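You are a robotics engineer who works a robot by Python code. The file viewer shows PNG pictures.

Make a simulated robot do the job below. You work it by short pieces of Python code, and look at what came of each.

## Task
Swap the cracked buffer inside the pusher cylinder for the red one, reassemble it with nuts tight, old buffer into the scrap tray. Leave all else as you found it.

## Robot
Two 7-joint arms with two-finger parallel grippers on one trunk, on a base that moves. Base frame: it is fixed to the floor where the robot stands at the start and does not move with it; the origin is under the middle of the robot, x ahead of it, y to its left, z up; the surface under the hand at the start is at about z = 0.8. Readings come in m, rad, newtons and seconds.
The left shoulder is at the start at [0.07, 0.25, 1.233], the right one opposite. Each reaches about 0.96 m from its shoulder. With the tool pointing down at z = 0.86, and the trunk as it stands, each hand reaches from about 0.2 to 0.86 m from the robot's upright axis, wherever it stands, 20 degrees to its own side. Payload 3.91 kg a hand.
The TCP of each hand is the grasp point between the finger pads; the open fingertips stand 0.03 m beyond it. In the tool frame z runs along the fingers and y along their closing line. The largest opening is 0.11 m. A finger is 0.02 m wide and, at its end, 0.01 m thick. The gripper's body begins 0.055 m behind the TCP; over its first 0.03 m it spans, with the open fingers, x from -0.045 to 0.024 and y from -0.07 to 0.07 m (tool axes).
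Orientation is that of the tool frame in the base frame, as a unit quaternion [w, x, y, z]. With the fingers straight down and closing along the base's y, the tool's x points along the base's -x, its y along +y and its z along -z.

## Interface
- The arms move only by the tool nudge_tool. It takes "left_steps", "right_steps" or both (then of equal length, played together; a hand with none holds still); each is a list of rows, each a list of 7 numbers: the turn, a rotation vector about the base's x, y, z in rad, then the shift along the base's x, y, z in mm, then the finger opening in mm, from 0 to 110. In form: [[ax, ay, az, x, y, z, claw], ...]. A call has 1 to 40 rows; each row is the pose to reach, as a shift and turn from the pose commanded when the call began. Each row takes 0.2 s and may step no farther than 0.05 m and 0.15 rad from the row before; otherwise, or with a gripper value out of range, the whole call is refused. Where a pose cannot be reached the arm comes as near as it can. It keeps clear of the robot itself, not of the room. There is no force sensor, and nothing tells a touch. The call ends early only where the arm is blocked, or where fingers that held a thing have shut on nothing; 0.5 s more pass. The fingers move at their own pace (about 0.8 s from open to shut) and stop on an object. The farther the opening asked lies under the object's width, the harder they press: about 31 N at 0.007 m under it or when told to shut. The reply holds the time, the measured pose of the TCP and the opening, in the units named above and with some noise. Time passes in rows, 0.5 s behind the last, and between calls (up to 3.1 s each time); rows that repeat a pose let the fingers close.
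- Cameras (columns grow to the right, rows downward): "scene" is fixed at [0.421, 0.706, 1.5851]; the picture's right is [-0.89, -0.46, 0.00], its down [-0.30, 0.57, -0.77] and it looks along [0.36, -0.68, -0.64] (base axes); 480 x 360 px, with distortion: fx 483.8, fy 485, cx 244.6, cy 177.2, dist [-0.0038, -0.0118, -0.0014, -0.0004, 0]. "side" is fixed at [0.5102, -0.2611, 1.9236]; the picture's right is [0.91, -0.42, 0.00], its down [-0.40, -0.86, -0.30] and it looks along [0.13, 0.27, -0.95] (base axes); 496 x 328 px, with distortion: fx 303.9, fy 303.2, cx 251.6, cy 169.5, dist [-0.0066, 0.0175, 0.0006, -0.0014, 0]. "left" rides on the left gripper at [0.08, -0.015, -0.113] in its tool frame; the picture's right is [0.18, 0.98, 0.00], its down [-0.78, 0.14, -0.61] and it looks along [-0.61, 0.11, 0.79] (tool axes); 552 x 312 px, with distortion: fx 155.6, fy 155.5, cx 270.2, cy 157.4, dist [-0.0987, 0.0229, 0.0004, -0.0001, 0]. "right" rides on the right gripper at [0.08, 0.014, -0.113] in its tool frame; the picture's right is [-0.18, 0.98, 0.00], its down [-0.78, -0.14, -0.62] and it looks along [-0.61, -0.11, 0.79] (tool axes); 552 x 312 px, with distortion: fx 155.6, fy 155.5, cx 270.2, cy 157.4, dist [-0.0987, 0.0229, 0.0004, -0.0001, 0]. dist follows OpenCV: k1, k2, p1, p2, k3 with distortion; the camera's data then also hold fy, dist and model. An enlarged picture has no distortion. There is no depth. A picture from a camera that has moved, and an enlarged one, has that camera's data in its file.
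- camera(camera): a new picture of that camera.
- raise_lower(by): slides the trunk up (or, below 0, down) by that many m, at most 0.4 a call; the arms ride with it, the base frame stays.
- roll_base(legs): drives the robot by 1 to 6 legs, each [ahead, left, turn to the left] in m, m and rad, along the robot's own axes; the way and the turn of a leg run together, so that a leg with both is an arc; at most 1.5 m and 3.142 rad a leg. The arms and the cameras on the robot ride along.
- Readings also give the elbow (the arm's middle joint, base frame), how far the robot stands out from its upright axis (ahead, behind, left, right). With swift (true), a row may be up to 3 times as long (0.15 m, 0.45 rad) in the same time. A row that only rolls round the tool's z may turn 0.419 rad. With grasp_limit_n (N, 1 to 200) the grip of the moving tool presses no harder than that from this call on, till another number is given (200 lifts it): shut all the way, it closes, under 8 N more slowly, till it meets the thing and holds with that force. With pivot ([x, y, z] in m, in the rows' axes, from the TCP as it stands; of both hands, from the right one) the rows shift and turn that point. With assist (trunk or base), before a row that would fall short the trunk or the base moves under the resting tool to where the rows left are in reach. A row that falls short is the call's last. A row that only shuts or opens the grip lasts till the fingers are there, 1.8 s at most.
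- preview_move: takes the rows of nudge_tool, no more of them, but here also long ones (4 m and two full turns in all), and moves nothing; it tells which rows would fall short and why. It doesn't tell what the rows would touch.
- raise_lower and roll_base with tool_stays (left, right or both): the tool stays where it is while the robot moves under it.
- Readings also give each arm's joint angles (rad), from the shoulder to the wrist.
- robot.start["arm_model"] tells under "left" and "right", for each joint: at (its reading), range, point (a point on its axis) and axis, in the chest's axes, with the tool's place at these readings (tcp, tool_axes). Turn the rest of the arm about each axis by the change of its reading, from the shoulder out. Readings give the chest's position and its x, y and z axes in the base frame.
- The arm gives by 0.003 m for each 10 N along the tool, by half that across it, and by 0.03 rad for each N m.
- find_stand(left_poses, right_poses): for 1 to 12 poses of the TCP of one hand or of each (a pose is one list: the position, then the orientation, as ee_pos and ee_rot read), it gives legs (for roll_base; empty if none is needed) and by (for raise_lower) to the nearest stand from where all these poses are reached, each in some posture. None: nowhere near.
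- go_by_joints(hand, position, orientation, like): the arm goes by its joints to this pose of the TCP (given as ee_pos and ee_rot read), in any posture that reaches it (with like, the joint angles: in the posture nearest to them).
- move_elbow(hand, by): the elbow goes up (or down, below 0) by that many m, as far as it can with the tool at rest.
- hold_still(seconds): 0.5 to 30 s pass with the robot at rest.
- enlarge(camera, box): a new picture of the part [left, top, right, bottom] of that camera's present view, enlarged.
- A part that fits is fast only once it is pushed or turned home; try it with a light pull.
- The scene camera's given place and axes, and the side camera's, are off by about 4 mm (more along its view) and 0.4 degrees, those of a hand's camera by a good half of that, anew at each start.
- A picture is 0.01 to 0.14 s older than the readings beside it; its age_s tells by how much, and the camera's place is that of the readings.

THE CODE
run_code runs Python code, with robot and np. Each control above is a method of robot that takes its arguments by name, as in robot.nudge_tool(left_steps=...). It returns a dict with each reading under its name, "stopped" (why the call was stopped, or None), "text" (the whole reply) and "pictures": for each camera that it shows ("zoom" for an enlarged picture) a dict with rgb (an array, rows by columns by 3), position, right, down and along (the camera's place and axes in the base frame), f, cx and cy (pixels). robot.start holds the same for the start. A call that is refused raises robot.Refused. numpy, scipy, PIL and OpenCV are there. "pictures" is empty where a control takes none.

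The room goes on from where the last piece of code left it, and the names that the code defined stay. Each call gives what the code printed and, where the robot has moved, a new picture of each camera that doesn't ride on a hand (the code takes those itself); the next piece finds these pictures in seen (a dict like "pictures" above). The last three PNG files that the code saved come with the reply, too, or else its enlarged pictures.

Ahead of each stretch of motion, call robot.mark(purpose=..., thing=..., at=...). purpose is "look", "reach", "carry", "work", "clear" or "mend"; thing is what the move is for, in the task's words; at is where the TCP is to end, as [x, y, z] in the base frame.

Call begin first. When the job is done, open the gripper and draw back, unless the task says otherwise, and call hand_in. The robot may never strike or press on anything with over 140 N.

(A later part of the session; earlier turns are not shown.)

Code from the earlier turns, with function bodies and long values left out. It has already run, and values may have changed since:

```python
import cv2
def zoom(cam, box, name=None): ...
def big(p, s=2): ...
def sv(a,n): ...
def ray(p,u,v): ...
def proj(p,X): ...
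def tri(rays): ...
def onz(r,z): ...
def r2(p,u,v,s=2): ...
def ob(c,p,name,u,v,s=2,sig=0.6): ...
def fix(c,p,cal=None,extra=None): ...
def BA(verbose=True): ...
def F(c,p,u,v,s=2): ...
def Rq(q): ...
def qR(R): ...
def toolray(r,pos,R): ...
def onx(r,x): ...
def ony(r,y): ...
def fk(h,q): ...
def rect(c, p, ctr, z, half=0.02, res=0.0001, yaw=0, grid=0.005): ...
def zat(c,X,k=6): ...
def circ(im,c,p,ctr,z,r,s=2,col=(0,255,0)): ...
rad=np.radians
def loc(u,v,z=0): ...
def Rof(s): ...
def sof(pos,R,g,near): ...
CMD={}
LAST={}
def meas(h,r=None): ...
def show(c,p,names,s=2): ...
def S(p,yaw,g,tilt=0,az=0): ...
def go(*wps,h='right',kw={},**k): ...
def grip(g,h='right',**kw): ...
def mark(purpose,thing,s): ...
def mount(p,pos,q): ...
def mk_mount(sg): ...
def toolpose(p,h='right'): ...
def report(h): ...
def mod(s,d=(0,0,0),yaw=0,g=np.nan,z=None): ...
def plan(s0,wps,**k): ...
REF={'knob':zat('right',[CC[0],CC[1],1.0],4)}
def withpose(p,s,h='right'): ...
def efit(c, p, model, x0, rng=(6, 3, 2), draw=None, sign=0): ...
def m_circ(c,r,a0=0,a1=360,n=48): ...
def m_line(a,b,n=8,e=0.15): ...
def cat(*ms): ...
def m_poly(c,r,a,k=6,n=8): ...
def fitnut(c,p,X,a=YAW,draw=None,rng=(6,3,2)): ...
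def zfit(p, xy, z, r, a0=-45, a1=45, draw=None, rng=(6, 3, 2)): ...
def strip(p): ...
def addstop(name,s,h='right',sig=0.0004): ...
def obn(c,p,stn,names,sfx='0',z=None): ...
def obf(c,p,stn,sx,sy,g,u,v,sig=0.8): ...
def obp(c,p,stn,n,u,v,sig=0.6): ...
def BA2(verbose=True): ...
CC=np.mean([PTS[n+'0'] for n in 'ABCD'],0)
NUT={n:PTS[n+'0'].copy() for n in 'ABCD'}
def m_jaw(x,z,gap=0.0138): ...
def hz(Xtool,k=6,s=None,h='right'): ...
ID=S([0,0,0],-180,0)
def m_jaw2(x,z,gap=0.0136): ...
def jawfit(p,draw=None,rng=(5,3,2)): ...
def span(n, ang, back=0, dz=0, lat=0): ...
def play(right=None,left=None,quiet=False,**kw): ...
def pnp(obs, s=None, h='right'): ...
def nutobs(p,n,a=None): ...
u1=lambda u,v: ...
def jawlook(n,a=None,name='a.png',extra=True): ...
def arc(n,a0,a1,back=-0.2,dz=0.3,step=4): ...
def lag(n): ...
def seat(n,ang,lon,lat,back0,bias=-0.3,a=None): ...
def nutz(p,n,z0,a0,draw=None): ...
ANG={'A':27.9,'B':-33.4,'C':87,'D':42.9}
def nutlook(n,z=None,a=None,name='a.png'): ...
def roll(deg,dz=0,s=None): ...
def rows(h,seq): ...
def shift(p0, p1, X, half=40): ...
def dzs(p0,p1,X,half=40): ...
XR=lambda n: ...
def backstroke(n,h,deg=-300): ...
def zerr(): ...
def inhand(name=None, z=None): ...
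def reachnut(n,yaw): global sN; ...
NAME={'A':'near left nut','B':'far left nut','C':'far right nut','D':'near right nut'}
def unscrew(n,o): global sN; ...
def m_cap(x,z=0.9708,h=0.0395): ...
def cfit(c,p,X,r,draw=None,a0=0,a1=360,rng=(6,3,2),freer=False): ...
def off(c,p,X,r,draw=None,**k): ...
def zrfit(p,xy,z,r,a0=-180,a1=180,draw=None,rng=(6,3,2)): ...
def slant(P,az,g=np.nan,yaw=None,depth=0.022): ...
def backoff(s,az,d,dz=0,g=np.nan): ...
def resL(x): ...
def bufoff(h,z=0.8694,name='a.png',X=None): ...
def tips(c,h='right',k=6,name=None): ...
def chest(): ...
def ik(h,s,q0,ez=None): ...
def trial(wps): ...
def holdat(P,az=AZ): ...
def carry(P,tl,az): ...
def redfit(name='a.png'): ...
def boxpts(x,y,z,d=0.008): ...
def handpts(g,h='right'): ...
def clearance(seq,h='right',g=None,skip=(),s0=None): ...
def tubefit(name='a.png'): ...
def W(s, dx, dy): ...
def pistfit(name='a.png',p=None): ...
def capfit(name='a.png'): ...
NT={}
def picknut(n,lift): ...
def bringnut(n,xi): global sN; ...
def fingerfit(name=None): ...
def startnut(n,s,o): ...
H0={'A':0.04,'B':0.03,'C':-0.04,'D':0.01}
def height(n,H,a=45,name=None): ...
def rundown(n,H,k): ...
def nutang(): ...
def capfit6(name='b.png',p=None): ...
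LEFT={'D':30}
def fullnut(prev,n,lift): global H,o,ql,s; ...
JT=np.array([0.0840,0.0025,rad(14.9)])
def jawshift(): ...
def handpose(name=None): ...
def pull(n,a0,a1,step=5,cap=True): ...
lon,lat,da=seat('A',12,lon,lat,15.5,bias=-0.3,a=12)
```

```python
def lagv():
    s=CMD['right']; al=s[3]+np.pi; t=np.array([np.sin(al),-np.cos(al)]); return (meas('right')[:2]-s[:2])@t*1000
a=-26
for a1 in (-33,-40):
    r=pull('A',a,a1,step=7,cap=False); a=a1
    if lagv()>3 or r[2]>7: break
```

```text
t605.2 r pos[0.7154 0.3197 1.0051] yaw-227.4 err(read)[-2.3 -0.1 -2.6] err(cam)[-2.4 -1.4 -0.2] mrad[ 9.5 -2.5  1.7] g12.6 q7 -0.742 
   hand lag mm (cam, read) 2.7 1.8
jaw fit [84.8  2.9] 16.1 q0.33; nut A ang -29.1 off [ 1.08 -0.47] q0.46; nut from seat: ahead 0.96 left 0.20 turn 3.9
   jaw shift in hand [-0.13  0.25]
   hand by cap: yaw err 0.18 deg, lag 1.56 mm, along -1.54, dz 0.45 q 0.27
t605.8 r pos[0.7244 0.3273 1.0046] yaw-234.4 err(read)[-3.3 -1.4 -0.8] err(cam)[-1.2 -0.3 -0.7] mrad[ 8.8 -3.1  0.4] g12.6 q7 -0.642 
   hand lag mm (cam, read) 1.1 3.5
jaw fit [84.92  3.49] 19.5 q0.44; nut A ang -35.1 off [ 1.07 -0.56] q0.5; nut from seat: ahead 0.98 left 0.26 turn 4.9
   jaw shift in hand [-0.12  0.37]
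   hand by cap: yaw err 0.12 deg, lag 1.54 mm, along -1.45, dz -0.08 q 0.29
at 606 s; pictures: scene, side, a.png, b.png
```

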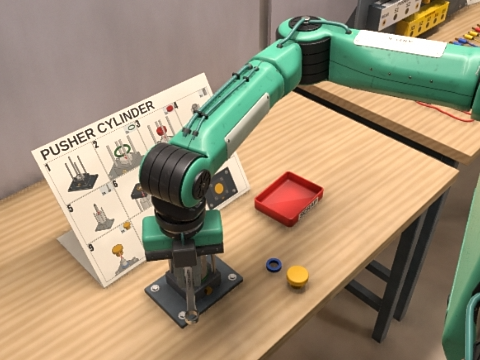

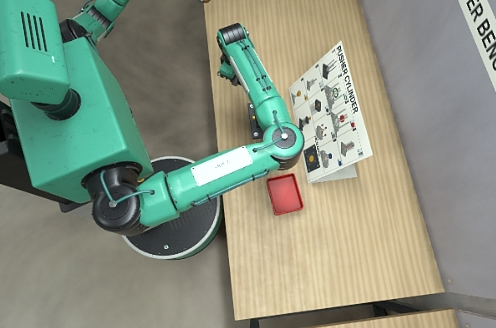

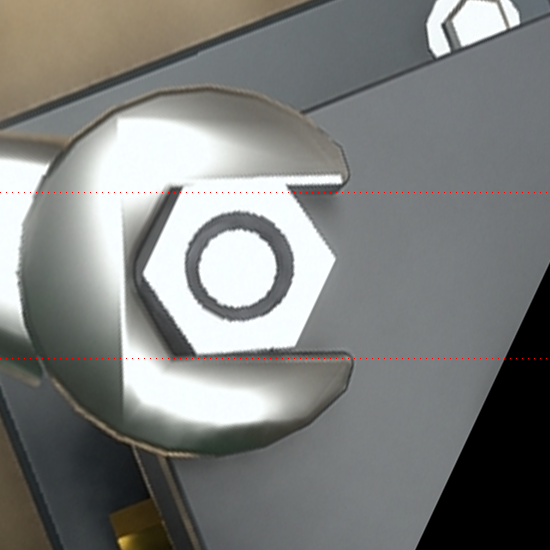

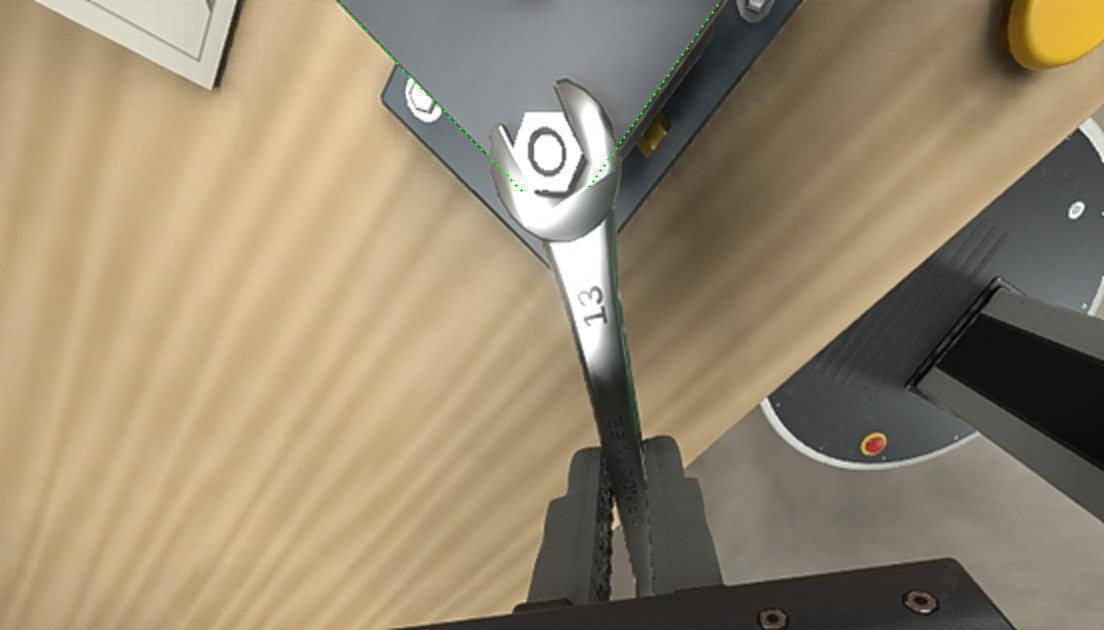

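```python
sv(big(zoom('side',[280,35,400,115])),'a.png'); sv(big(zoom('side',[280,105,400,185])),'b.png')
for k in ['S0','S1','S2','S3','G1','G2','G3']:
    v=globals()[k]; print(k,v['rgb'].shape,round(v['f']),np.round(v['position'],2))
```

```text
S0 (358, 480, 3) 2894 [0.42 0.71 1.59]
S1 (358, 480, 3) 2107 [0.42 0.71 1.59]
S2 (358, 480, 3) 2894 [0.42 0.71 1.59]
S3 (358, 480, 3) 2894 [0.42 0.71 1.59]
G1 (358, 480, 3) 1084 [0.42 0.71 1.59]
G2 (324, 496, 3) 819 [ 0.51 -0.26  1.92]
G3 (315, 552, 3) 277 [0.35 0.24 1.36]
at 606 s; pictures: a.png, b.png
```

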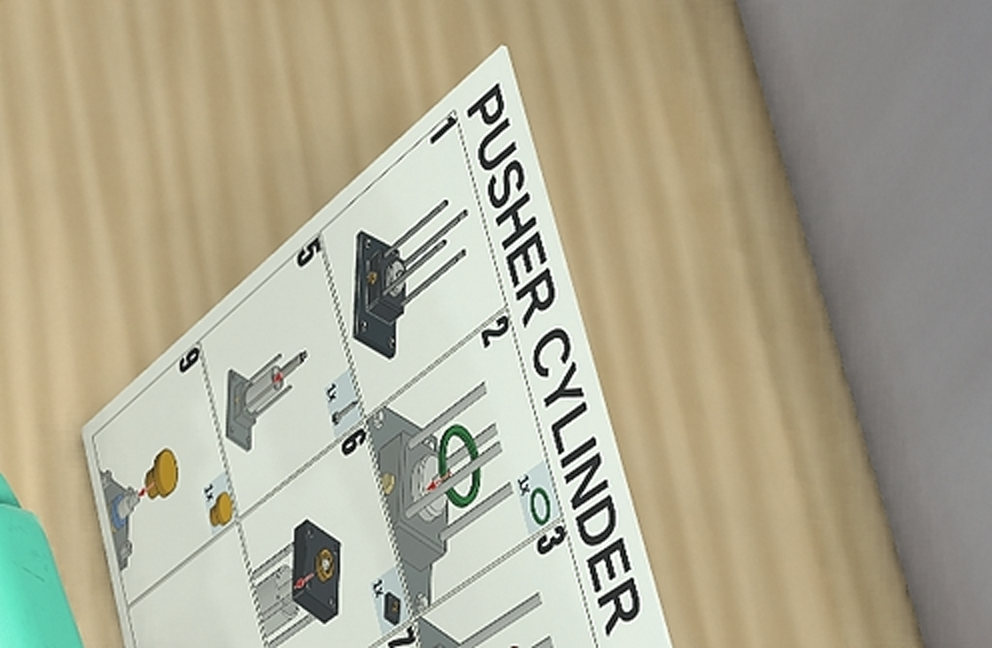

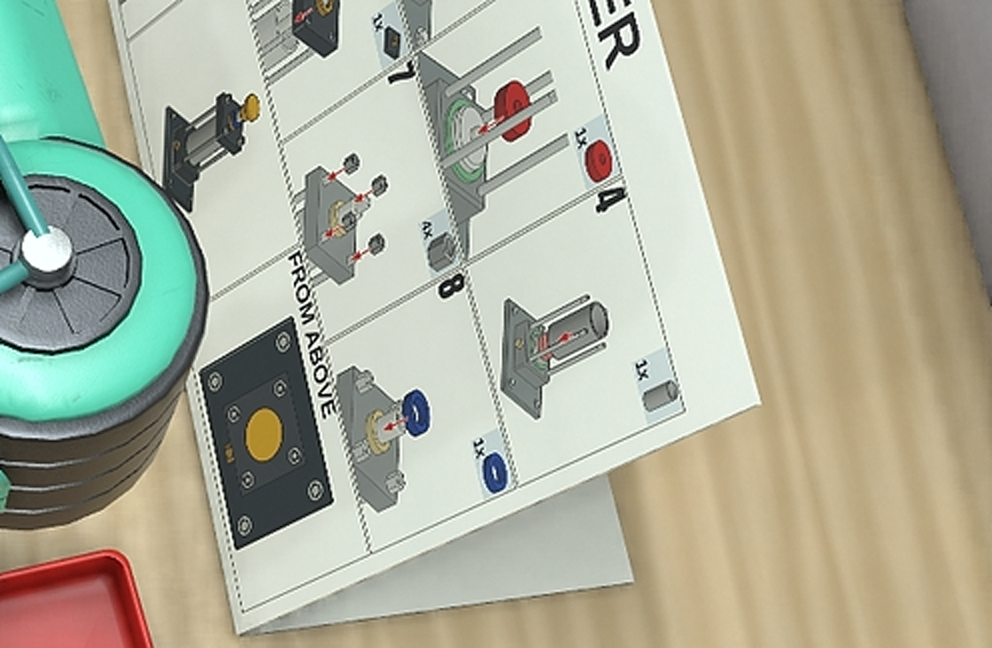

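```python
for a1 in (-46,-52):
    r=pull('A',a,a1,step=7,cap=False); a=a1
    if lagv()>4.5 or r[2]>6.5: break
```

```text
t606.7 r pos[0.7322 0.3312 1.0033] yaw-240.8 err(read)[-1.2 -0.2 -1.1] err(cam)[-0.7 -1.3 -2. ] mrad[ 1.9 -3.6  4.8] g12.6 q7 -0.553 
   hand lag mm (cam, read) 1.2 1.2
jaw fit [84.93  3.42] 19.6 q0.45; nut A ang -41.5 off [ 0.97 -0.72] q0.46; nut from seat: ahead 0.99 left 0.20 turn 4.5
   jaw shift in hand [-0.06  0.33]
   hand by cap: yaw err -0.64 deg, lag -0.71 mm, along -0.61, dz 0.38 q 0.28
t607.3 r pos[0.7392 0.3375 1.0035] yaw-246.1 err(read)[-2.6 -0.8 -1.9] err(cam)[-1.4  0.9 -1.8] mrad[14.1 -0.1  4.5] g12.6 q7 -0.478 
   hand lag mm (cam, read) 0.9 2.7
jaw fit [84.92  3.49] 19.6 q0.48; nut A ang -47.1 off [ 0.94 -0.77] q0.5; nut from seat: ahead 0.98 left 0.27 turn 4.9
   jaw shift in hand [-0.07  0.37]
   hand by cap: yaw err -0.45 deg, lag -0.84 mm, along -0.75, dz -0.74 q 0.28
at 607 s; pictures: scene, side, a.png, b.png
```

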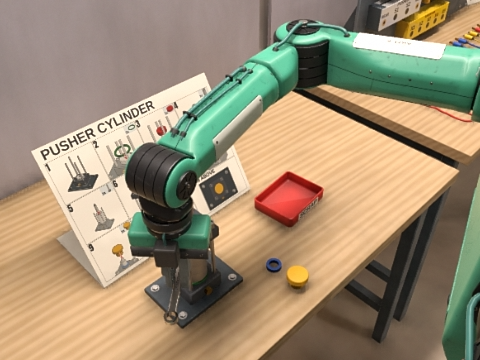

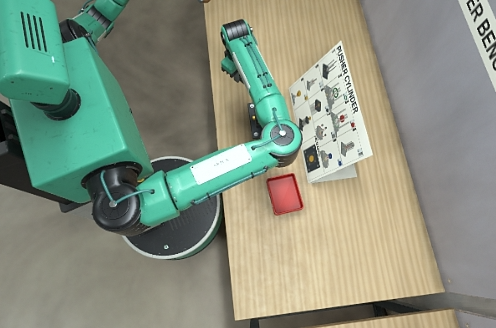

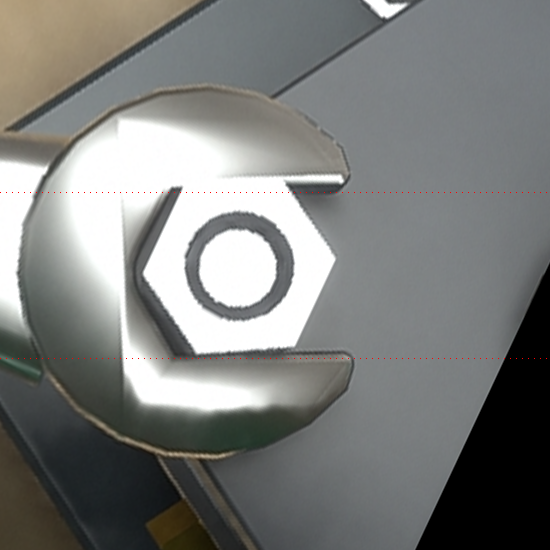

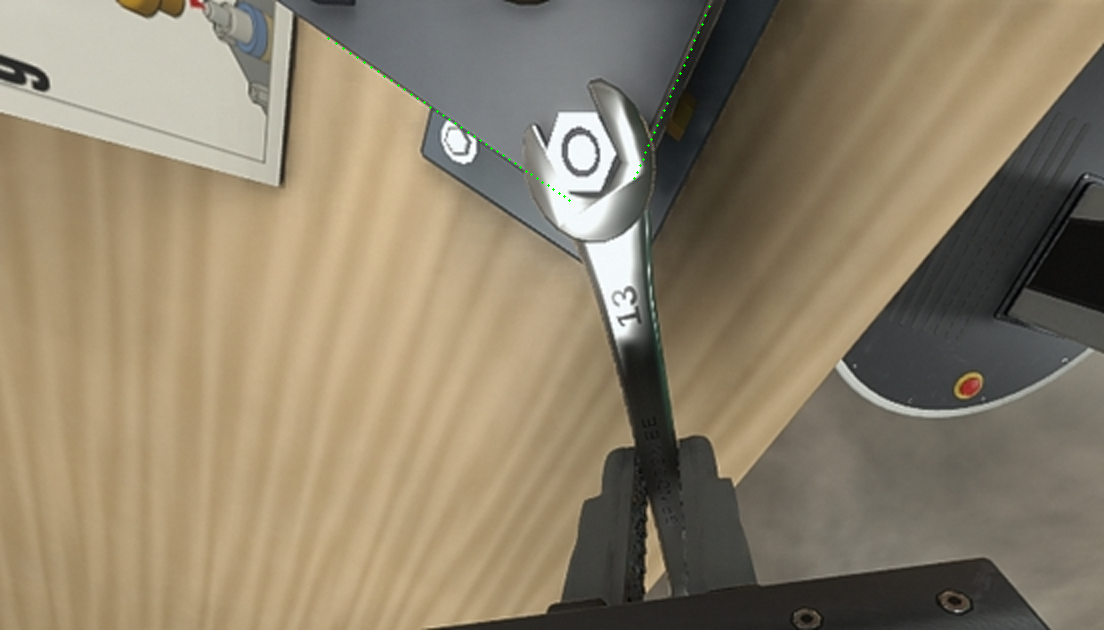

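```python
r=robot.camera(camera='right'); print(r.keys()); print(r['text'][:600])
P=np.array([robot.camera(camera='right')['pictures']['right']['position'] for i in range(8)]); print(np.round((P-P.mean(0))*1000,2))
print(LAST['r']['text'][:1500])
FA=hz([0.0,0,0.02],6); sv(big(FA),'a.png')
pl=zat('left',[CC[0],CC[1],0.96],6); sv(big(pl),'b.png')
JA=hz([0.084,-0.002,0.025],6); sv(big(JA),'c.png')
```

```text
dict_keys(['stopped', 'text', 'taken', 'pictures'])
taken
[[0. 0. 0.]
 [0. 0. 0.]
 [0. 0. 0.]
 [0. 0. 0.]
 [0. 0. 0.]
 [0. 0. 0.]
 [0. 0. 0.]
 [0. 0. 0.]]
t: 607.3
left_ee_pos: [0.7371, 0.647, 1.0904]
left_ee_rot: [0.261, 0.739, -0.453, 0.425]
left_gripper_width: 0.0382
left_joint angles: [0.161, 0.888, 0.342, 1.855, 1.817, -1.522, 2.32]
left_elbow: [0.3463, 0.78, 0.9916]
right_ee_pos: [0.738, 0.3358, 1.0034]
right_ee_rot: [0.0, 0.838, -0.545, -0.002]
right_gripper_width: 0.0126
right_joint angles: [1.532, 0.049, -1.614, 1.553, 1.536, -1.522, -0.478]
right_elbow: [0.6932, -0.0328, 1.216]
right joints allow a turn about the tool's z of: [3.491, -2.443]
trunk travel left (down, up): [-0.665, 0.275]
robot x, y, heading: [0.2183, 0.2132, 0.003]
stands out: [0.579, 0.29, 0.646, 0.315]
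chest position: [0.2249, 0.2161, 1.2297]
chest axes: [[1.0, 0.0043, -0.003], [-0.0043, 1.0, -0.0018], [0.003, 0.0018, 1.0]]
at 607 s; pictures: a.png, b.png, c.png
```

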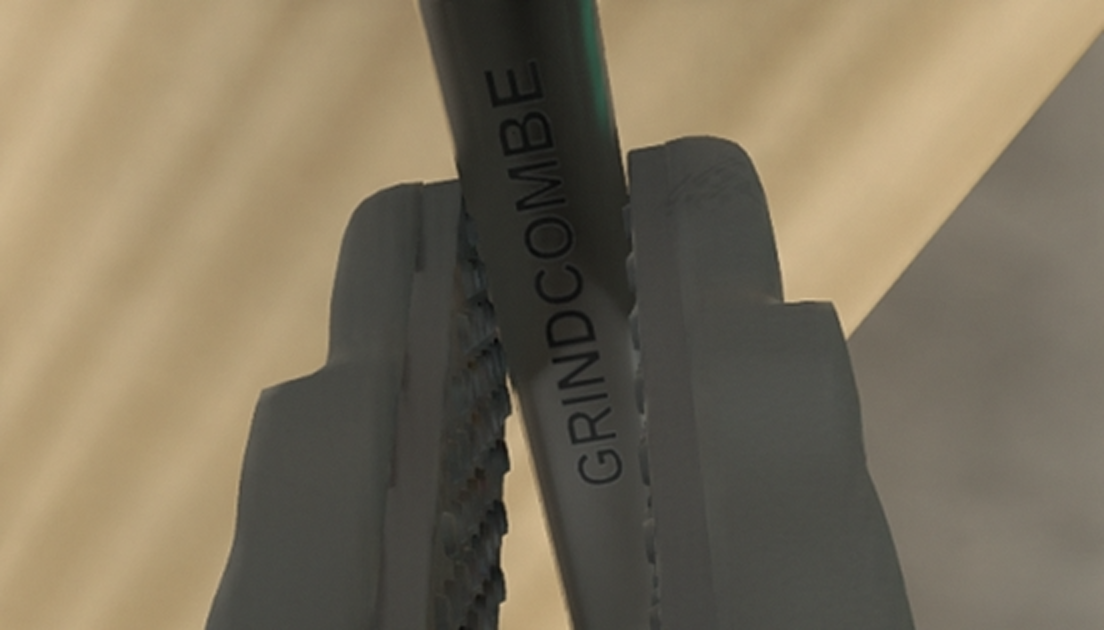

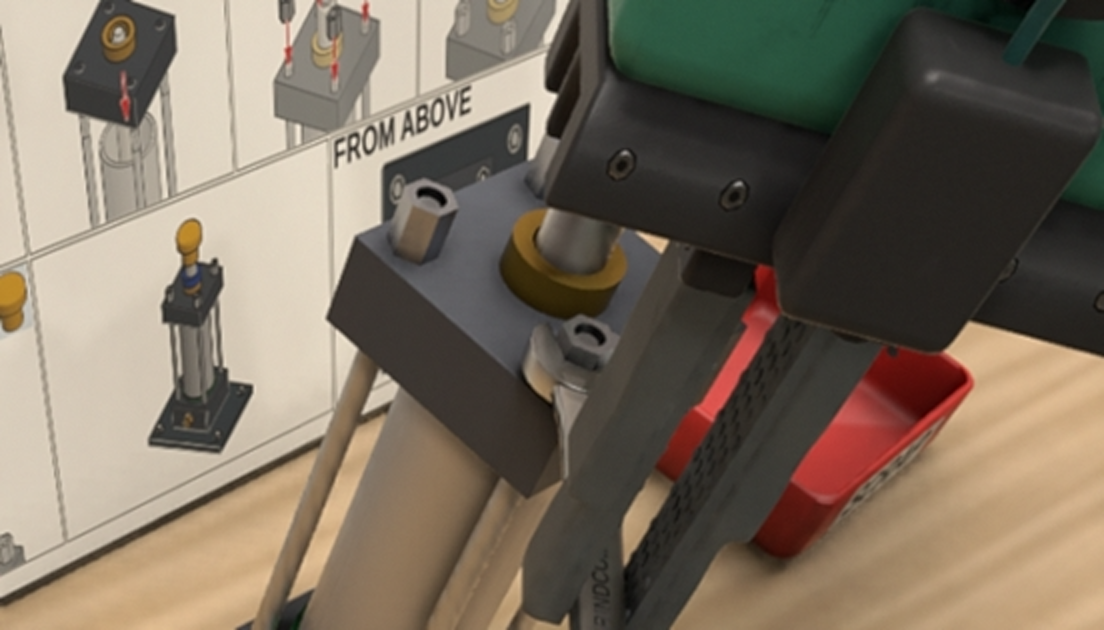

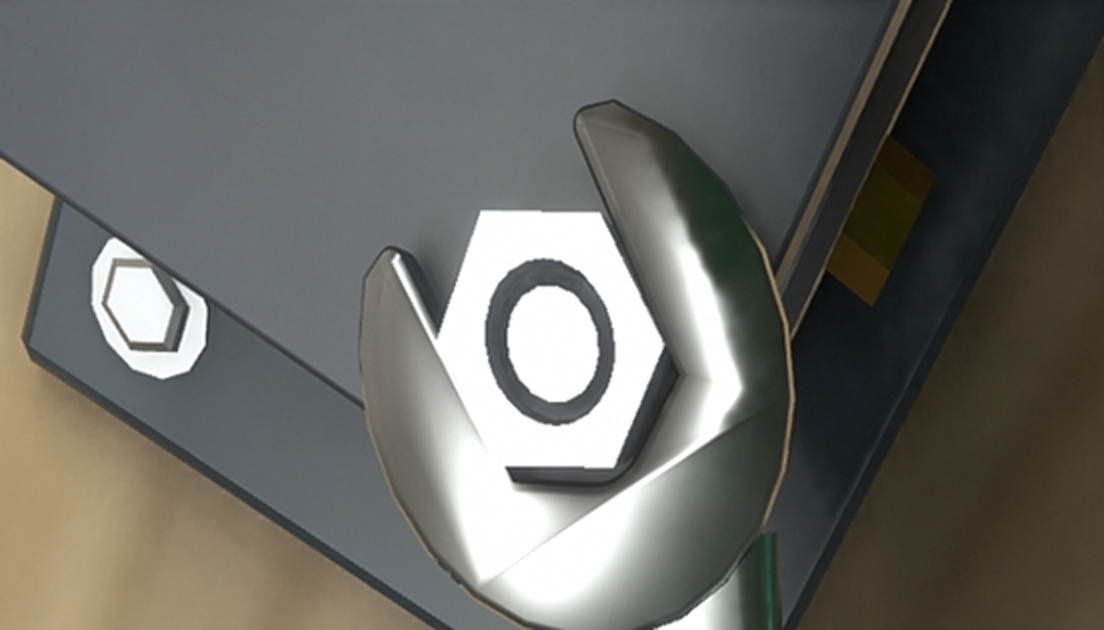

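```python
def imshift(A,B,box):
    l,t,r_,b=box; f=lambda p:cv2.GaussianBlur(cv2.cvtColor(p['rgb'],cv2.COLOR_RGB2GRAY).astype(np.float32),(0,0),0.8)
    g=lambda i:np.hypot(cv2.Sobel(i,cv2.CV_32F,1,0),cv2.Sobel(i,cv2.CV_32F,0,1))
    a_,b_=g(f(A)),g(f(B)); m=cv2.matchTemplate(b_[t-10:b+10,l-10:r_+10],a_[t:b,l:r_],cv2.TM_CCOEFF_NORMED); j,i=np.unravel_index(m[1:-1,1:-1].argmax(),m[1:-1,1:-1].shape); j+=1;i+=1
    sub=lambda u,v,w:0.5*(u-w)/(u-2*v+w)
    return np.round([i-10+sub(*m[j,i-1:i+2]),j-10+sub(*m[j-1:j+2,i]),m[j,i]],2)
def toolrect(p,c,z,half,res): return {'rgb':rect('right',withpose(p,ID),c,z,half,res,yaw=0,grid=0)}
FREF=toolrect(FA,[0.005,0],-0.025,0.025,0.0001)
def fdef():
    B=toolrect(hz([0,0,0.02],6),[0.005,0],-0.025,0.025,0.0001); LAST['fim']=B['rgb']
    return imshift(FREF,B,(180,50,400,170))*[.1,-.1,1],imshift(FREF,B,(180,330,400,450))*[.1,-.1,1],imshift(FREF,B,(150,205,440,290))*[.1,-.1,1]
def pull2(n,a0,a1):
    play(right=arc(n,a0,a1,step=5) if abs(a1-a0)>5.5 else [mod(span(n,a1,-0.2,0.3),g=0)],quiet=True)
    s=CMD['right']; al=s[3]+np.pi; t=np.array([np.sin(al),-np.cos(al)]); report('right')
    l1,l2=(LAST['right'][:2]-s[:2])@t*1000,lagv()
    r=jawlook(n,a=a1+4.5); print('   lag %.1f %.1f'%(l1,l2),'jaw',jawshift(),'fingers/handle',*fdef())
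    return (l1+l2)/2,r[2]
for a1 in (-57,-62,-67,-72):
    l,tn=pull2('A',a,a1); a=a1
    if l>3.2 or tn>6.2: break
sv(LAST['fim'],'c.png')
pl2=zat('left',[CC[0],CC[1],0.96],6); sv(big(pl2),'b.png')
```

```text
t607.9 r pos[0.7448 0.3399 1.0051] yaw-251.3 err(read)[-2.2 -1.  -0.8] err(cam)[-2.5  0.5 -0.2] mrad[9.9 1.5 5.2] g12.6 q7 -0.407 
jaw fit [84.88  3.69] 19.6 q0.49; nut A ang -52.3 off [ 1.05 -0.75] q0.5; nut from seat: ahead 1.00 left 0.47 turn 4.7
   lag 2.3 2.4 jaw [-0.14  0.56] fingers/handle [0.008 0.011 0.98 ] [0.   0.   0.98] [-0.003  0.019  0.96 ]
t608.6 r pos[0.7525 0.3412 1.0046] yaw-256.1 err(read)[-2.6 -1.  -1.1] err(cam)[-1.9 -0.4 -0.7] mrad[14.3  3.1  2.5] g12.6 q7 -0.339 
jaw fit [84.88  4.07] 19.7 q0.42; nut A ang -57.5 off [ 1.38 -0.7 ] q0.52; nut from seat: ahead 1.06 left 0.89 turn 4.5
   lag 1.9 2.7 jaw [-0.03  0.88] fingers/handle [0.004 0.025 0.97 ] [ 0.001 -0.018  0.97 ] [-0.012  0.054  0.87 ]
t609.2 r pos[0.7592 0.3426 1.0031] yaw-261.2 err(read)[-3.8 -0.3 -1.2] err(cam)[-2.3 -0.6 -2.2] mrad[12.7  2.5  7.3] g12.6 q7 -0.274 
jaw fit [84.87  4.05] 18.5 q0.48; nut A ang -62.5 off [ 1.5  -0.78] q0.52; nut from seat: ahead 1.10 left 1.08 turn 4.5
   lag 2.3 3.8 jaw [-0.01  0.97] fingers/handle [0.012 0.025 0.97 ] [ 0.011 -0.026  0.97 ] [-0.012  0.035  0.75 ]
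t609.8 r pos[0.7661 0.3451 1.0052] yaw-266.1 err(read)[-3.1 -0.8 -0.3] err(cam)[-2.7  1.1 -0.1] mrad[13.9  3.   8.3] g12.6 q7 -0.206 
jaw fit [84.28  3.72] 16.8 q0.47; nut A ang -67.0 off [ 1.51 -0.88] q0.69; nut from seat: ahead 1.11 left 1.16 turn 5.0
   lag 2.6 3.1 jaw [-0.01  1.07] fingers/handle [0.024 0.041 0.96 ] [ 0.008 -0.03   0.98 ] [0.008 0.051 0.66 ]
at 610 s; pictures: scene, side, a.png, c.png, b.png
```

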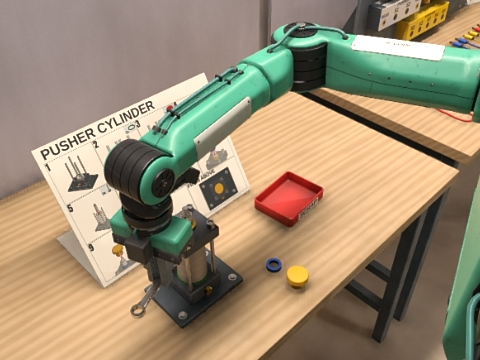

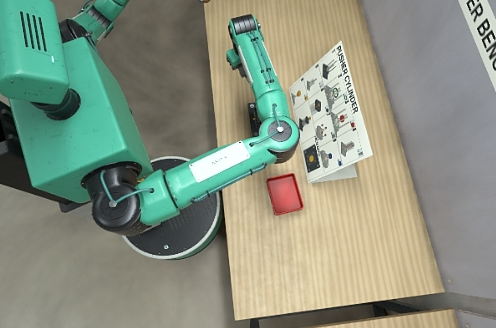

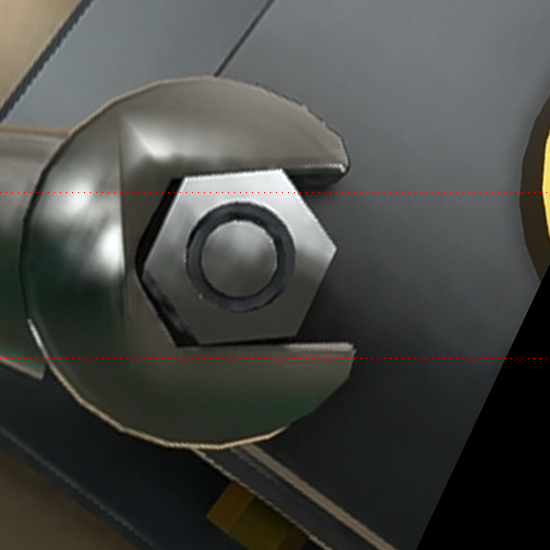

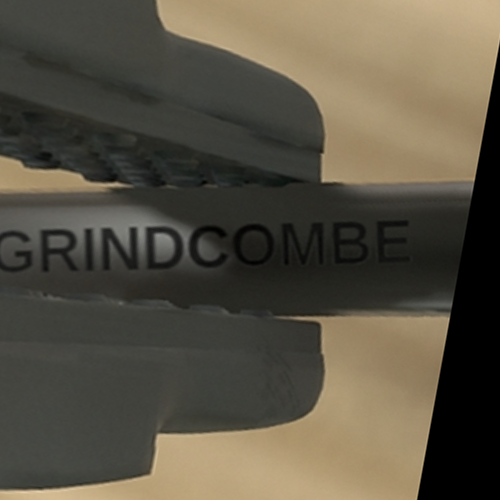

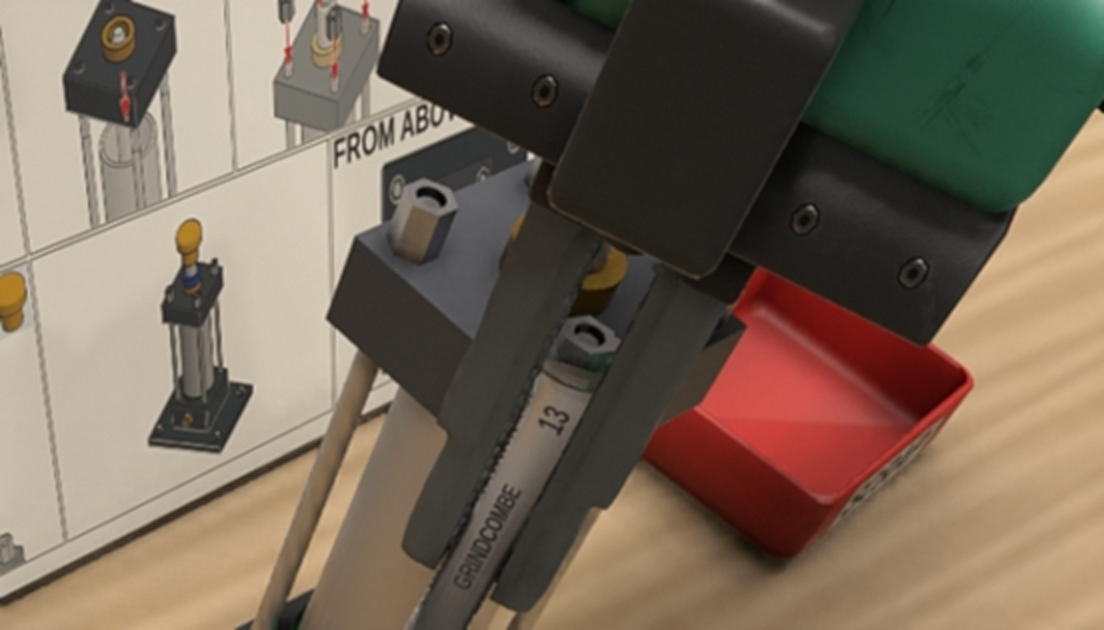

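```python
capfit6('c.png')
for n,an in (('A',-67),('C',24.6),('D',12)): height(n,0,an)
sv(big(zat('scene',[CC[0],CC[1],0.87],4)),'a.png')
sv(big(zat('left',[CC[0],CC[1],0.87],6)),'b.png')
for nm,box in dict(B=(195,85,235,130),capL=(160,110,205,180),rod=(140,185,190,260),board=(20,20,180,70),tray=(420,170,495,270),nutA=(282,158,306,176)).items(): print(nm,imshift(pl,pl2,box))
```

```text
cap: side 0.79 up 0.04 mm; tilt about u -0.44 v -0.02, turn 0.22 deg 0.49
  height -1.58 ang -88.0 side 0.35 q 0.27 expected 0
  height -0.03 ang 24.5 side 0.16 q 0.79 expected 0
  height 0.03 ang 11.9 side 0.02 q 0.98 expected 0
B [-0.08 -0.02  1.  ]
capL [-0.05 -0.03  1.  ]
rod [-0.06 -0.05  1.  ]
board [-0.07  0.01  1.  ]
tray [-0.12 -0.01  0.84]
nutA [-0.1  -0.05  0.89]
at 610 s; pictures: c.png, a.png, b.png
```

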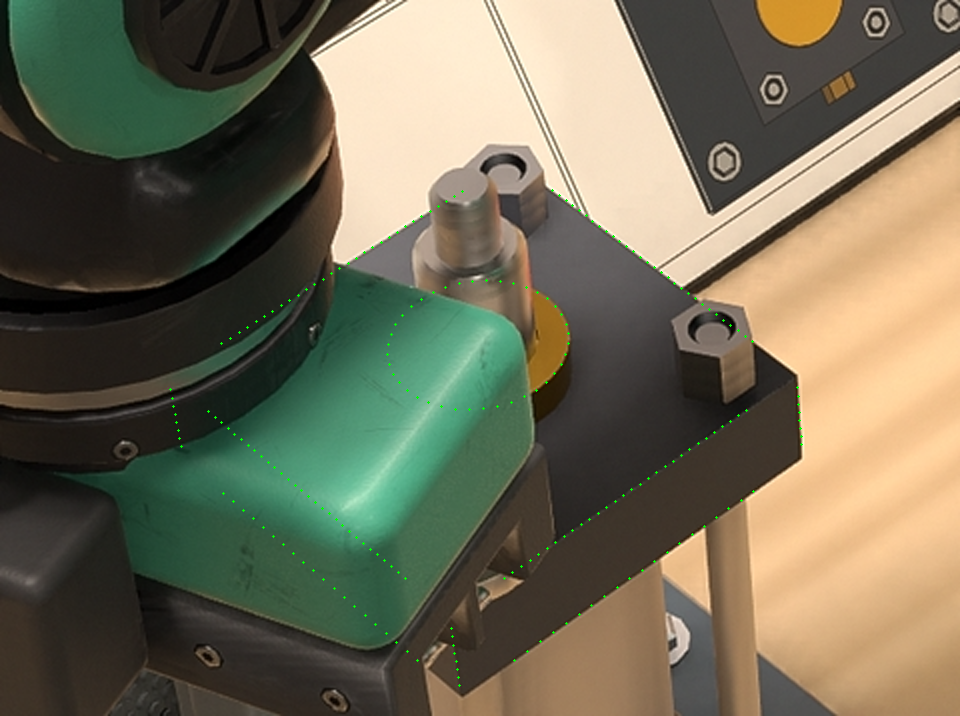

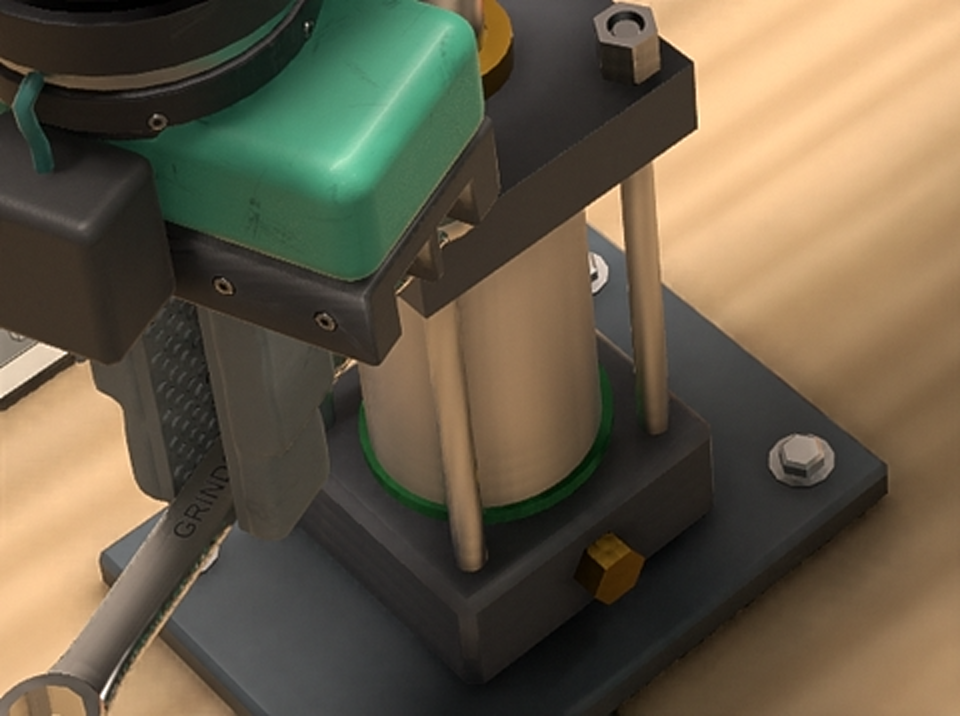

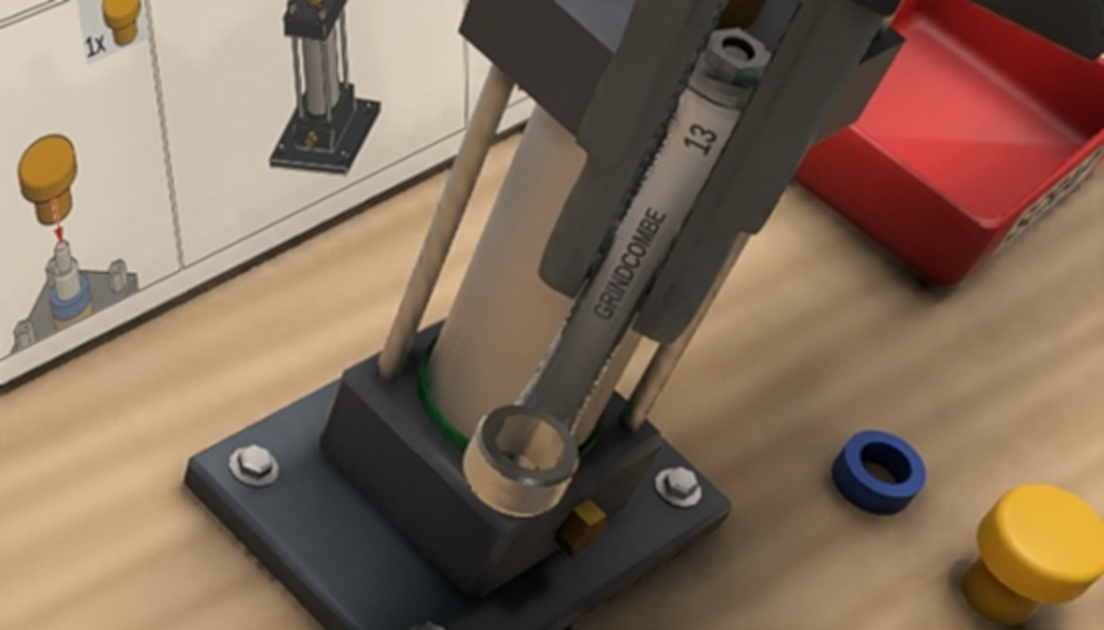

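```python
ps0=zat('scene',CMD['right'][:3]+[0,0,-0.01],6)
play(right=[mod(span('A',-67,-0.2,0.3),g=0)]); lag('A'); jawlook('A',a=-67); print(jawshift(),fdef())
```

```text
t610.4 r pos[0.7608 0.3435 1.0047] yaw-262.0 err(read)[-0.9 -0.2 -1.2] err(cam)[-0.7  0.3 -0.6] mrad[-1.6  2.2  7. ] g12.6 q7 -0.264 
   hand lag mm (cam, read) 0.6 0.9
jaw fit [83.84  2.23] 15.7 q0.6; nut A ang -66.7 off [ 0.27 -1.33] q0.54; nut from seat: ahead 1.13 left -0.27 turn 0.3
[-0.29 -0.27] (array([-0.001, -0.005,  0.98 ]), array([-0.005,  0.005,  0.99 ]), array([ 0.129, -0.007,  0.74 ]))
at 610 s; pictures: scene, side, a.png
```

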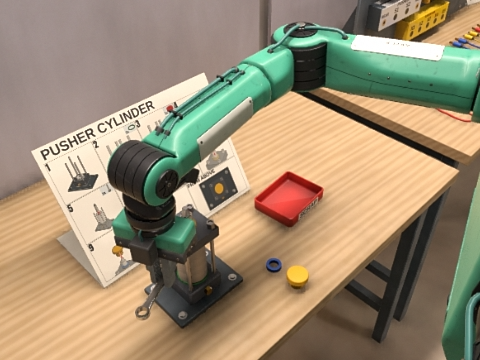

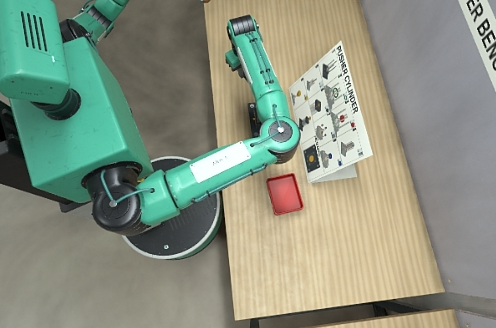

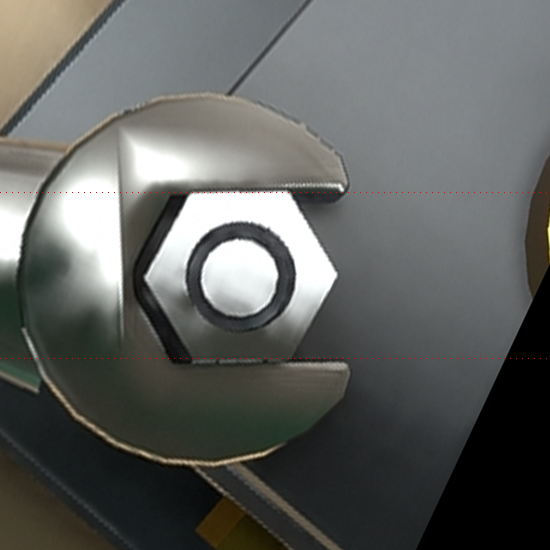

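```python
pics={k:v for k,v in globals().items() if isinstance(v,dict) and 'rgb' in v and 'position' in v}
for k,v in REF.items():
    if isinstance(v,dict) and 'rgb' in v: pics['REF_'+str(k)]=v
    else: print('REF',k,type(v))
for k,v in pics.items():
    if np.linalg.norm(np.array(v['position'])-[0.42,0.71,1.59])>0.03 or v['f']<1500: continue
    uv=proj(fix('scene',v),np.array([NUT[n] for n in 'ABCD']))
    if not ((uv>5).all() and (uv[:,0]<475).all() and (uv[:,1]<350).all()): continue
    print(k,round(v['f']),end=' '); capfit6(None,v)
    out=[]
    for n in 'ABCD':
        z=max((nutz(v,n,NUT[n][2],an) for an in (-18,2,22)),key=lambda z:z[3]); out.append((n,float(z[0]),float(z[1]),z[3]))
    print('     ',out)
print(dzs,NT,LEFT,H0)
```

```text
REF pistonUp <class 'tuple'>
REF tubeUp <class 'tuple'>
S0 2894 cap: side -0.01 up 0.09 mm; tilt about u 0.13 v -0.14, turn 0.15 deg 0.6
      [('A', 0.03, -18.0, 1.0), ('B', 0.02, -18.0, 0.96), ('C', 0.07, 0.3, 0.29), ('D', -0.0, -18.1, 0.96)]
S5 1931 cap: side 0.13 up 0.01 mm; tilt about u -0.04 v -0.15, turn 0.14 deg 0.58
      [('A', 0.11, -18.2, 0.98), ('B', 0.07, -17.9, 0.94), ('C', -0.14, 46.6, 0.33), ('D', 0.03, -18.0, 0.9)]
S7 2894 cap: side 0.04 up 0.02 mm; tilt about u 0.07 v -0.06, turn 0.25 deg 0.54
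      [('A', 0.04, -18.3, 1.0), ('B', 0.03, -18.2, 0.96), ('C', -0.04, -17.1, 0.69), ('D', 0.01, -17.8, 0.9)]
S10 2894 cap: side 0.13 up -0.15 mm; tilt about u -0.16 v 0.11, turn 0.06 deg 0.5
      [('A', 0.06, -18.2, 0.98), ('B', 0.03, -16.9, 0.69), ('C', -0.04, -16.0, 0.62), ('D', 0.01, -17.6, 0.88)]
S14 2894 cap: side 0.00 up 0.16 mm; tilt about u 0.14 v -0.10, turn 0.09 deg 0.66
      [('A', 0.14, 27.8, 1.0), ('B', 0.13, 26.8, 0.92), ('C', 0.13, 26.5, 0.79), ('D', 0.14, -17.3, 0.94)]
S15 2409 cap: side 0.11 up 0.14 mm; tilt about u 0.12 v -0.13, turn -0.01 deg 0.68
      [('A', -0.43, 12.3, 0.17), ('B', 2.51, 8.1, 0.27), ('C', 1.87, -23.9, 0.27), ('D', -2.56, -16.1, 0.23)]
S16 2894 cap: side 0.45 up -0.48 mm; tilt about u 1.09 v -2.04, turn 0.30 deg 0.13
      [('A', -0.02, -15.0, 0.33), ('B', 3.0, -26.4, 0.31), ('C', 30.74, -12.1, 0.06), ('D', 2.14, 12.5, 0.33)]
S17 2409 cap: side -0.77 up -0.86 mm; tilt about u 3.15 v -1.12, turn -1.20 deg 0.12
      [('A', -0.07, -22.0, 0.35), ('B', 1.38, 23.5, 0.33), ('C', -0.06, 7.2, 0.25), ('D', 2.12, 14.1, 0.31)]
S18 1929 cap: side -1.65 up -1.44 mm; tilt about u 3.47 v 0.37, turn -2.26 deg 0.18
      [('A', -1.91, 64.8, 0.23), ('B', -0.43, -37.1, 0.38), ('C', 2.66, 11.1, 0.29), ('D', 0.88, 13.6, 0.4)]
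S18z 2894 cap: side -0.12 up 0.79 mm; tilt about u 0.74 v -1.70, turn 1.48 deg 0.11
      [('A', -0.11, -16.7, 0.15), ('B', 1.7, -39.5, 0.29), ('C', 1.9, 5.5, 0.23), ('D', 2.3, 11.7, 0.31)]
S21 2894 cap: side 0.90 up -0.19 mm; tilt about u 1.84 v -0.68, turn 1.34 deg 0.08
      [('A', 0.27, 13.8, 0.31), ('B', 1.96, 21.7, 0.27), ('C', 0.0, -18.0, 0.0), ('D', 2.32, 12.9, 0.31)]
REF_capS 2409 cap: side 0.26 up 0.18 mm; tilt about u -0.20 v -0.04, turn -0.01 deg 0.58
      [('A', -0.06, -21.1, 0.17), ('B', 2.52, 15.8, 0.27), ('C', 0.46, 41.3, 0.21), ('D', 2.68, 8.0, 0.25)]
REF_pistonS 2409 cap: side -0.71 up -0.49 mm; tilt about u 2.25 v -1.07, turn -1.23 deg 0.11
      [('A', -0.02, -12.4, 0.33), ('B', -0.24, 21.9, 0.35), ('C', 3.16, -14.9, 0.33), ('D', 2.13, 13.9, 0.29)]
<function dzs at 0x7fd0c13556c0> {'A': (array([0.6802, 0.3263, 0.8118]), np.float64(-78.0676589282282)), 'B': (array([0.6662, 0.2831, 0.8118]), np.float64(-77.72630212230179)), 'C': (array([0.652 , 0.2401, 0.8118]), np.float64(-77.76480774458585)), 'D': (array([0.6379, 0.1976, 0.8118]), np.float64(-77.31979705927652))} {'D': 30} {'A': -0.05, 'B': 0.03, 'C': -0.04, 'D': 0.01}
at 610 s; pictures: none, as the robot has not moved
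```

```python
ANG['A']=-67
mark('carry','spanner to '+NAME['B'],span('B',-48,0,0.3))
go((span('A',-67,9,0.3),6),(span('A',-67,24,2),12),(span('B',-52,62,12),20),span('B',-48,38,6),(span('B',-48,23,0.8),12),(span('B',-48,15.5,0.3),5),v=25,blend=0.008)
lon,lat,da=jawlook('B',a=-48); print(jawshift())
height('A',-0.2,-67,name='b.png'); capfit6('c.png')
```

```text
t612.6 r pos[0.7807 0.3277 1.0042] yaw-243.0 err(read)[-0.2 -0.4 -0.6] err(cam)[ 0.7  0.1 -1.1] mrad[-1.2  2.6  2.9] g12.6 q7 -0.646 
jaw fit [84.23  2.07] 15.2 q0.57; nut B ang -48.0 off [ 0.07 -0.09] q0.48; nut from seat: ahead 15.62 left -0.00 turn 0.0
[0.62 0.36]
  height 0.16 ang -85.6 side -0.12 q 0.23 expected -0.2
cap: side 0.67 up -0.08 mm; tilt about u -0.25 v 0.44, turn 0.09 deg 0.55
at 613 s; pictures: scene, side, a.png, b.png, c.png
```

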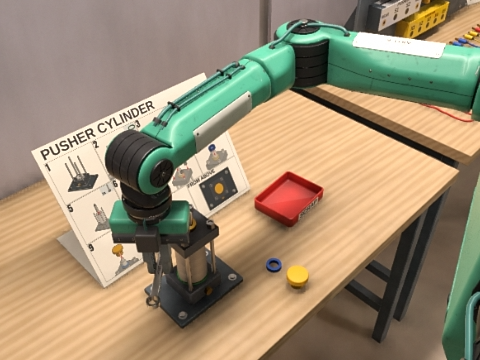

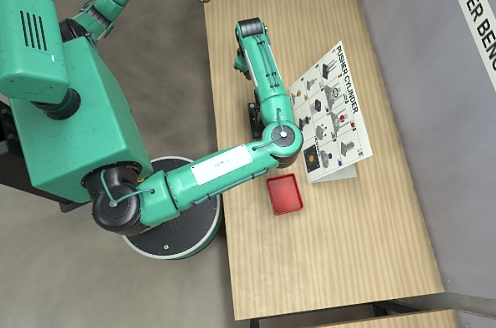

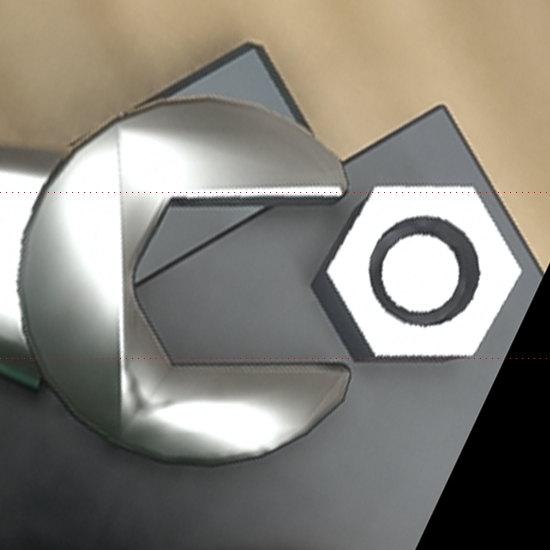

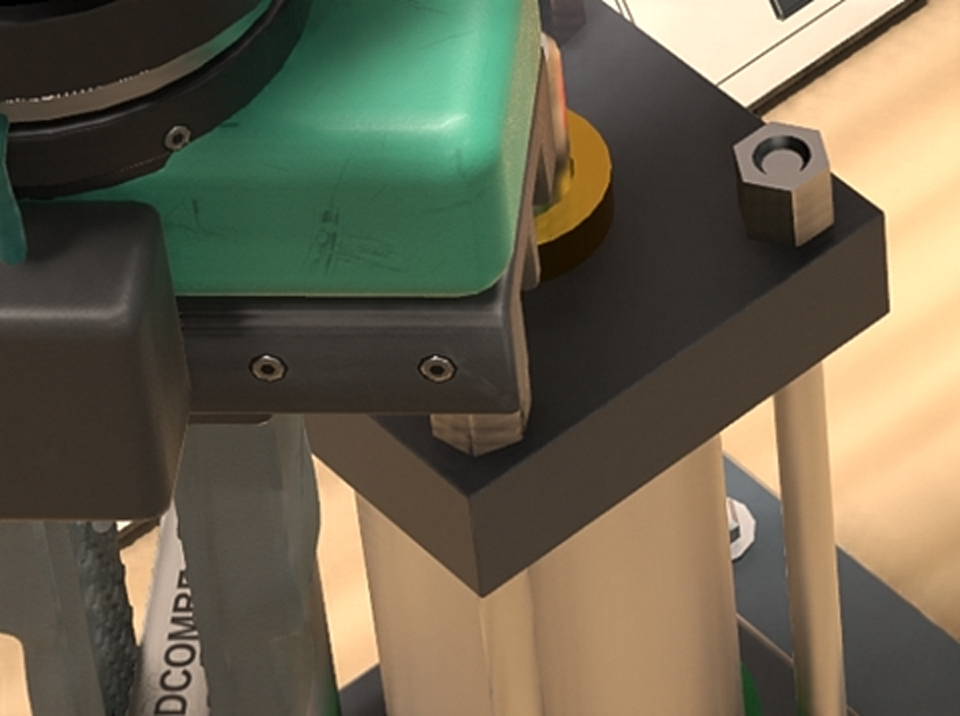

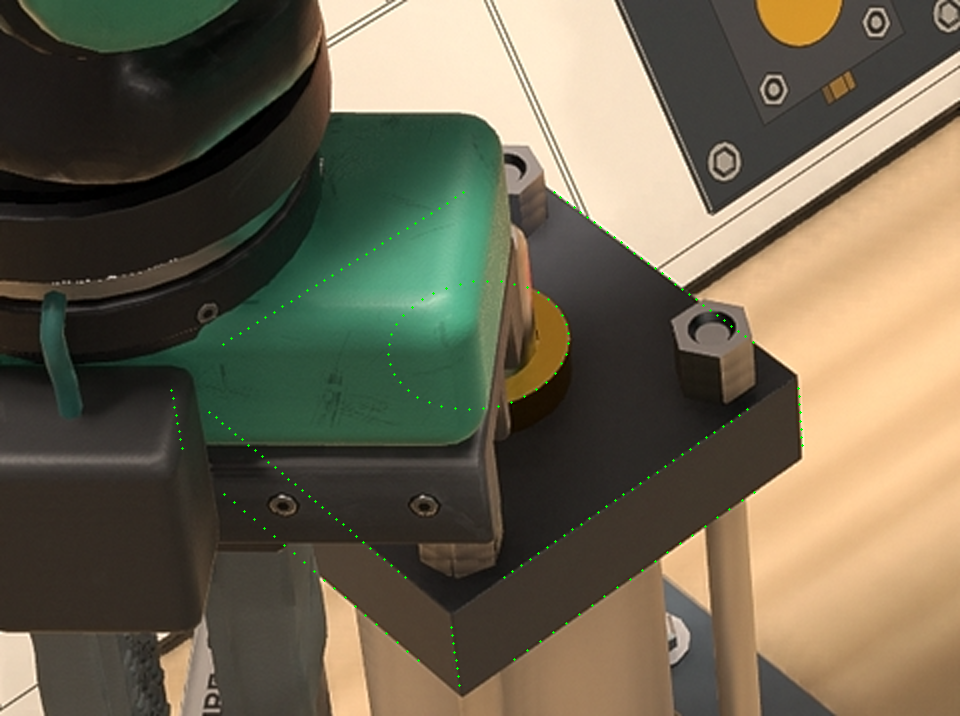

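```python
JT=JT+[0,-0.0004,rad(-0.2)]
mark('work',NAME['B']+': tighten it with the spanner',span('B',-125,0,0.3))
lon,lat,da=seat('B',-48,lon,lat,15.5,bias=-0.15,a=-48)
assert lon<2.0
JREF=LAST['jim'].copy()
print(robot.preview_move(right_steps=rows('right',arc('B',-48,-135,step=5)))['text'][:300]); print(clearance(arc('B',-48,-135,step=5),g=13))
l,tn=pull2('B',-48,-112)
height('A',-0.2,-67,name='b.png'); capfit6('c.png')
```

```text
t613.3 r pos[0.7825 0.3241 1.0045] yaw-242.9 err(read)[-2.6  2.8 -1.7] err(cam)[-1.7  0.7 -0.8] mrad[-3.4  3.1  7.1] g12.6 q7 -0.656 
jaw fit [83.95  1.87] 15.1 q0.5; nut B ang -41.3 off [-0.66  0.86] q0.27; nut from seat: ahead 8.50 left -0.06 turn 6.7
t614.2 r pos[0.7829 0.3235 1.0051] yaw-242.7 err(read)[-7.9  7.8 -0.5] err(cam)[-7.4  6.9 -0.2] mrad[-0.5 15.9 17.6] g12.7 q7 -0.674 
jaw fit [83.79  1.02] 15.2 q0.51; nut B ang -48.9 off [-1.7   0.09] q0.42; nut from seat: ahead -0.72 left -1.40 turn -0.9
every row is in reach
{'cap2': (25, 'fingers')}
t617.3 r pos[0.8804 0.3183 1.0057] yaw-306.6 err(read)[-0.2  7.4 -0.8] err(cam)[1.1 7.4 0.4] mrad[  2.5  22.9 -13.4] g12.6 q7 0.185 
jaw fit [80.66  1.89] 14.9 q0.52; nut B ang -112.5 off [0.67 0.94] q0.21; nut from seat: ahead -1.32 left 0.27 turn -0.5
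   lag 3.5 4.6 jaw [-4.16  0.59] fingers/handle [0.014 0.036 0.97 ] [-0.013 -0.055  0.94 ] [ 0.63  -0.083  0.34 ]
  height -0.23 ang -66.3 side 0.01 q 1.0 expected -0.2
cap: side 0.70 up 0.11 mm; tilt about u 0.04 v -0.04, turn 0.39 deg 0.79
at 617 s; pictures: scene, side, a.png, b.png, c.png
```

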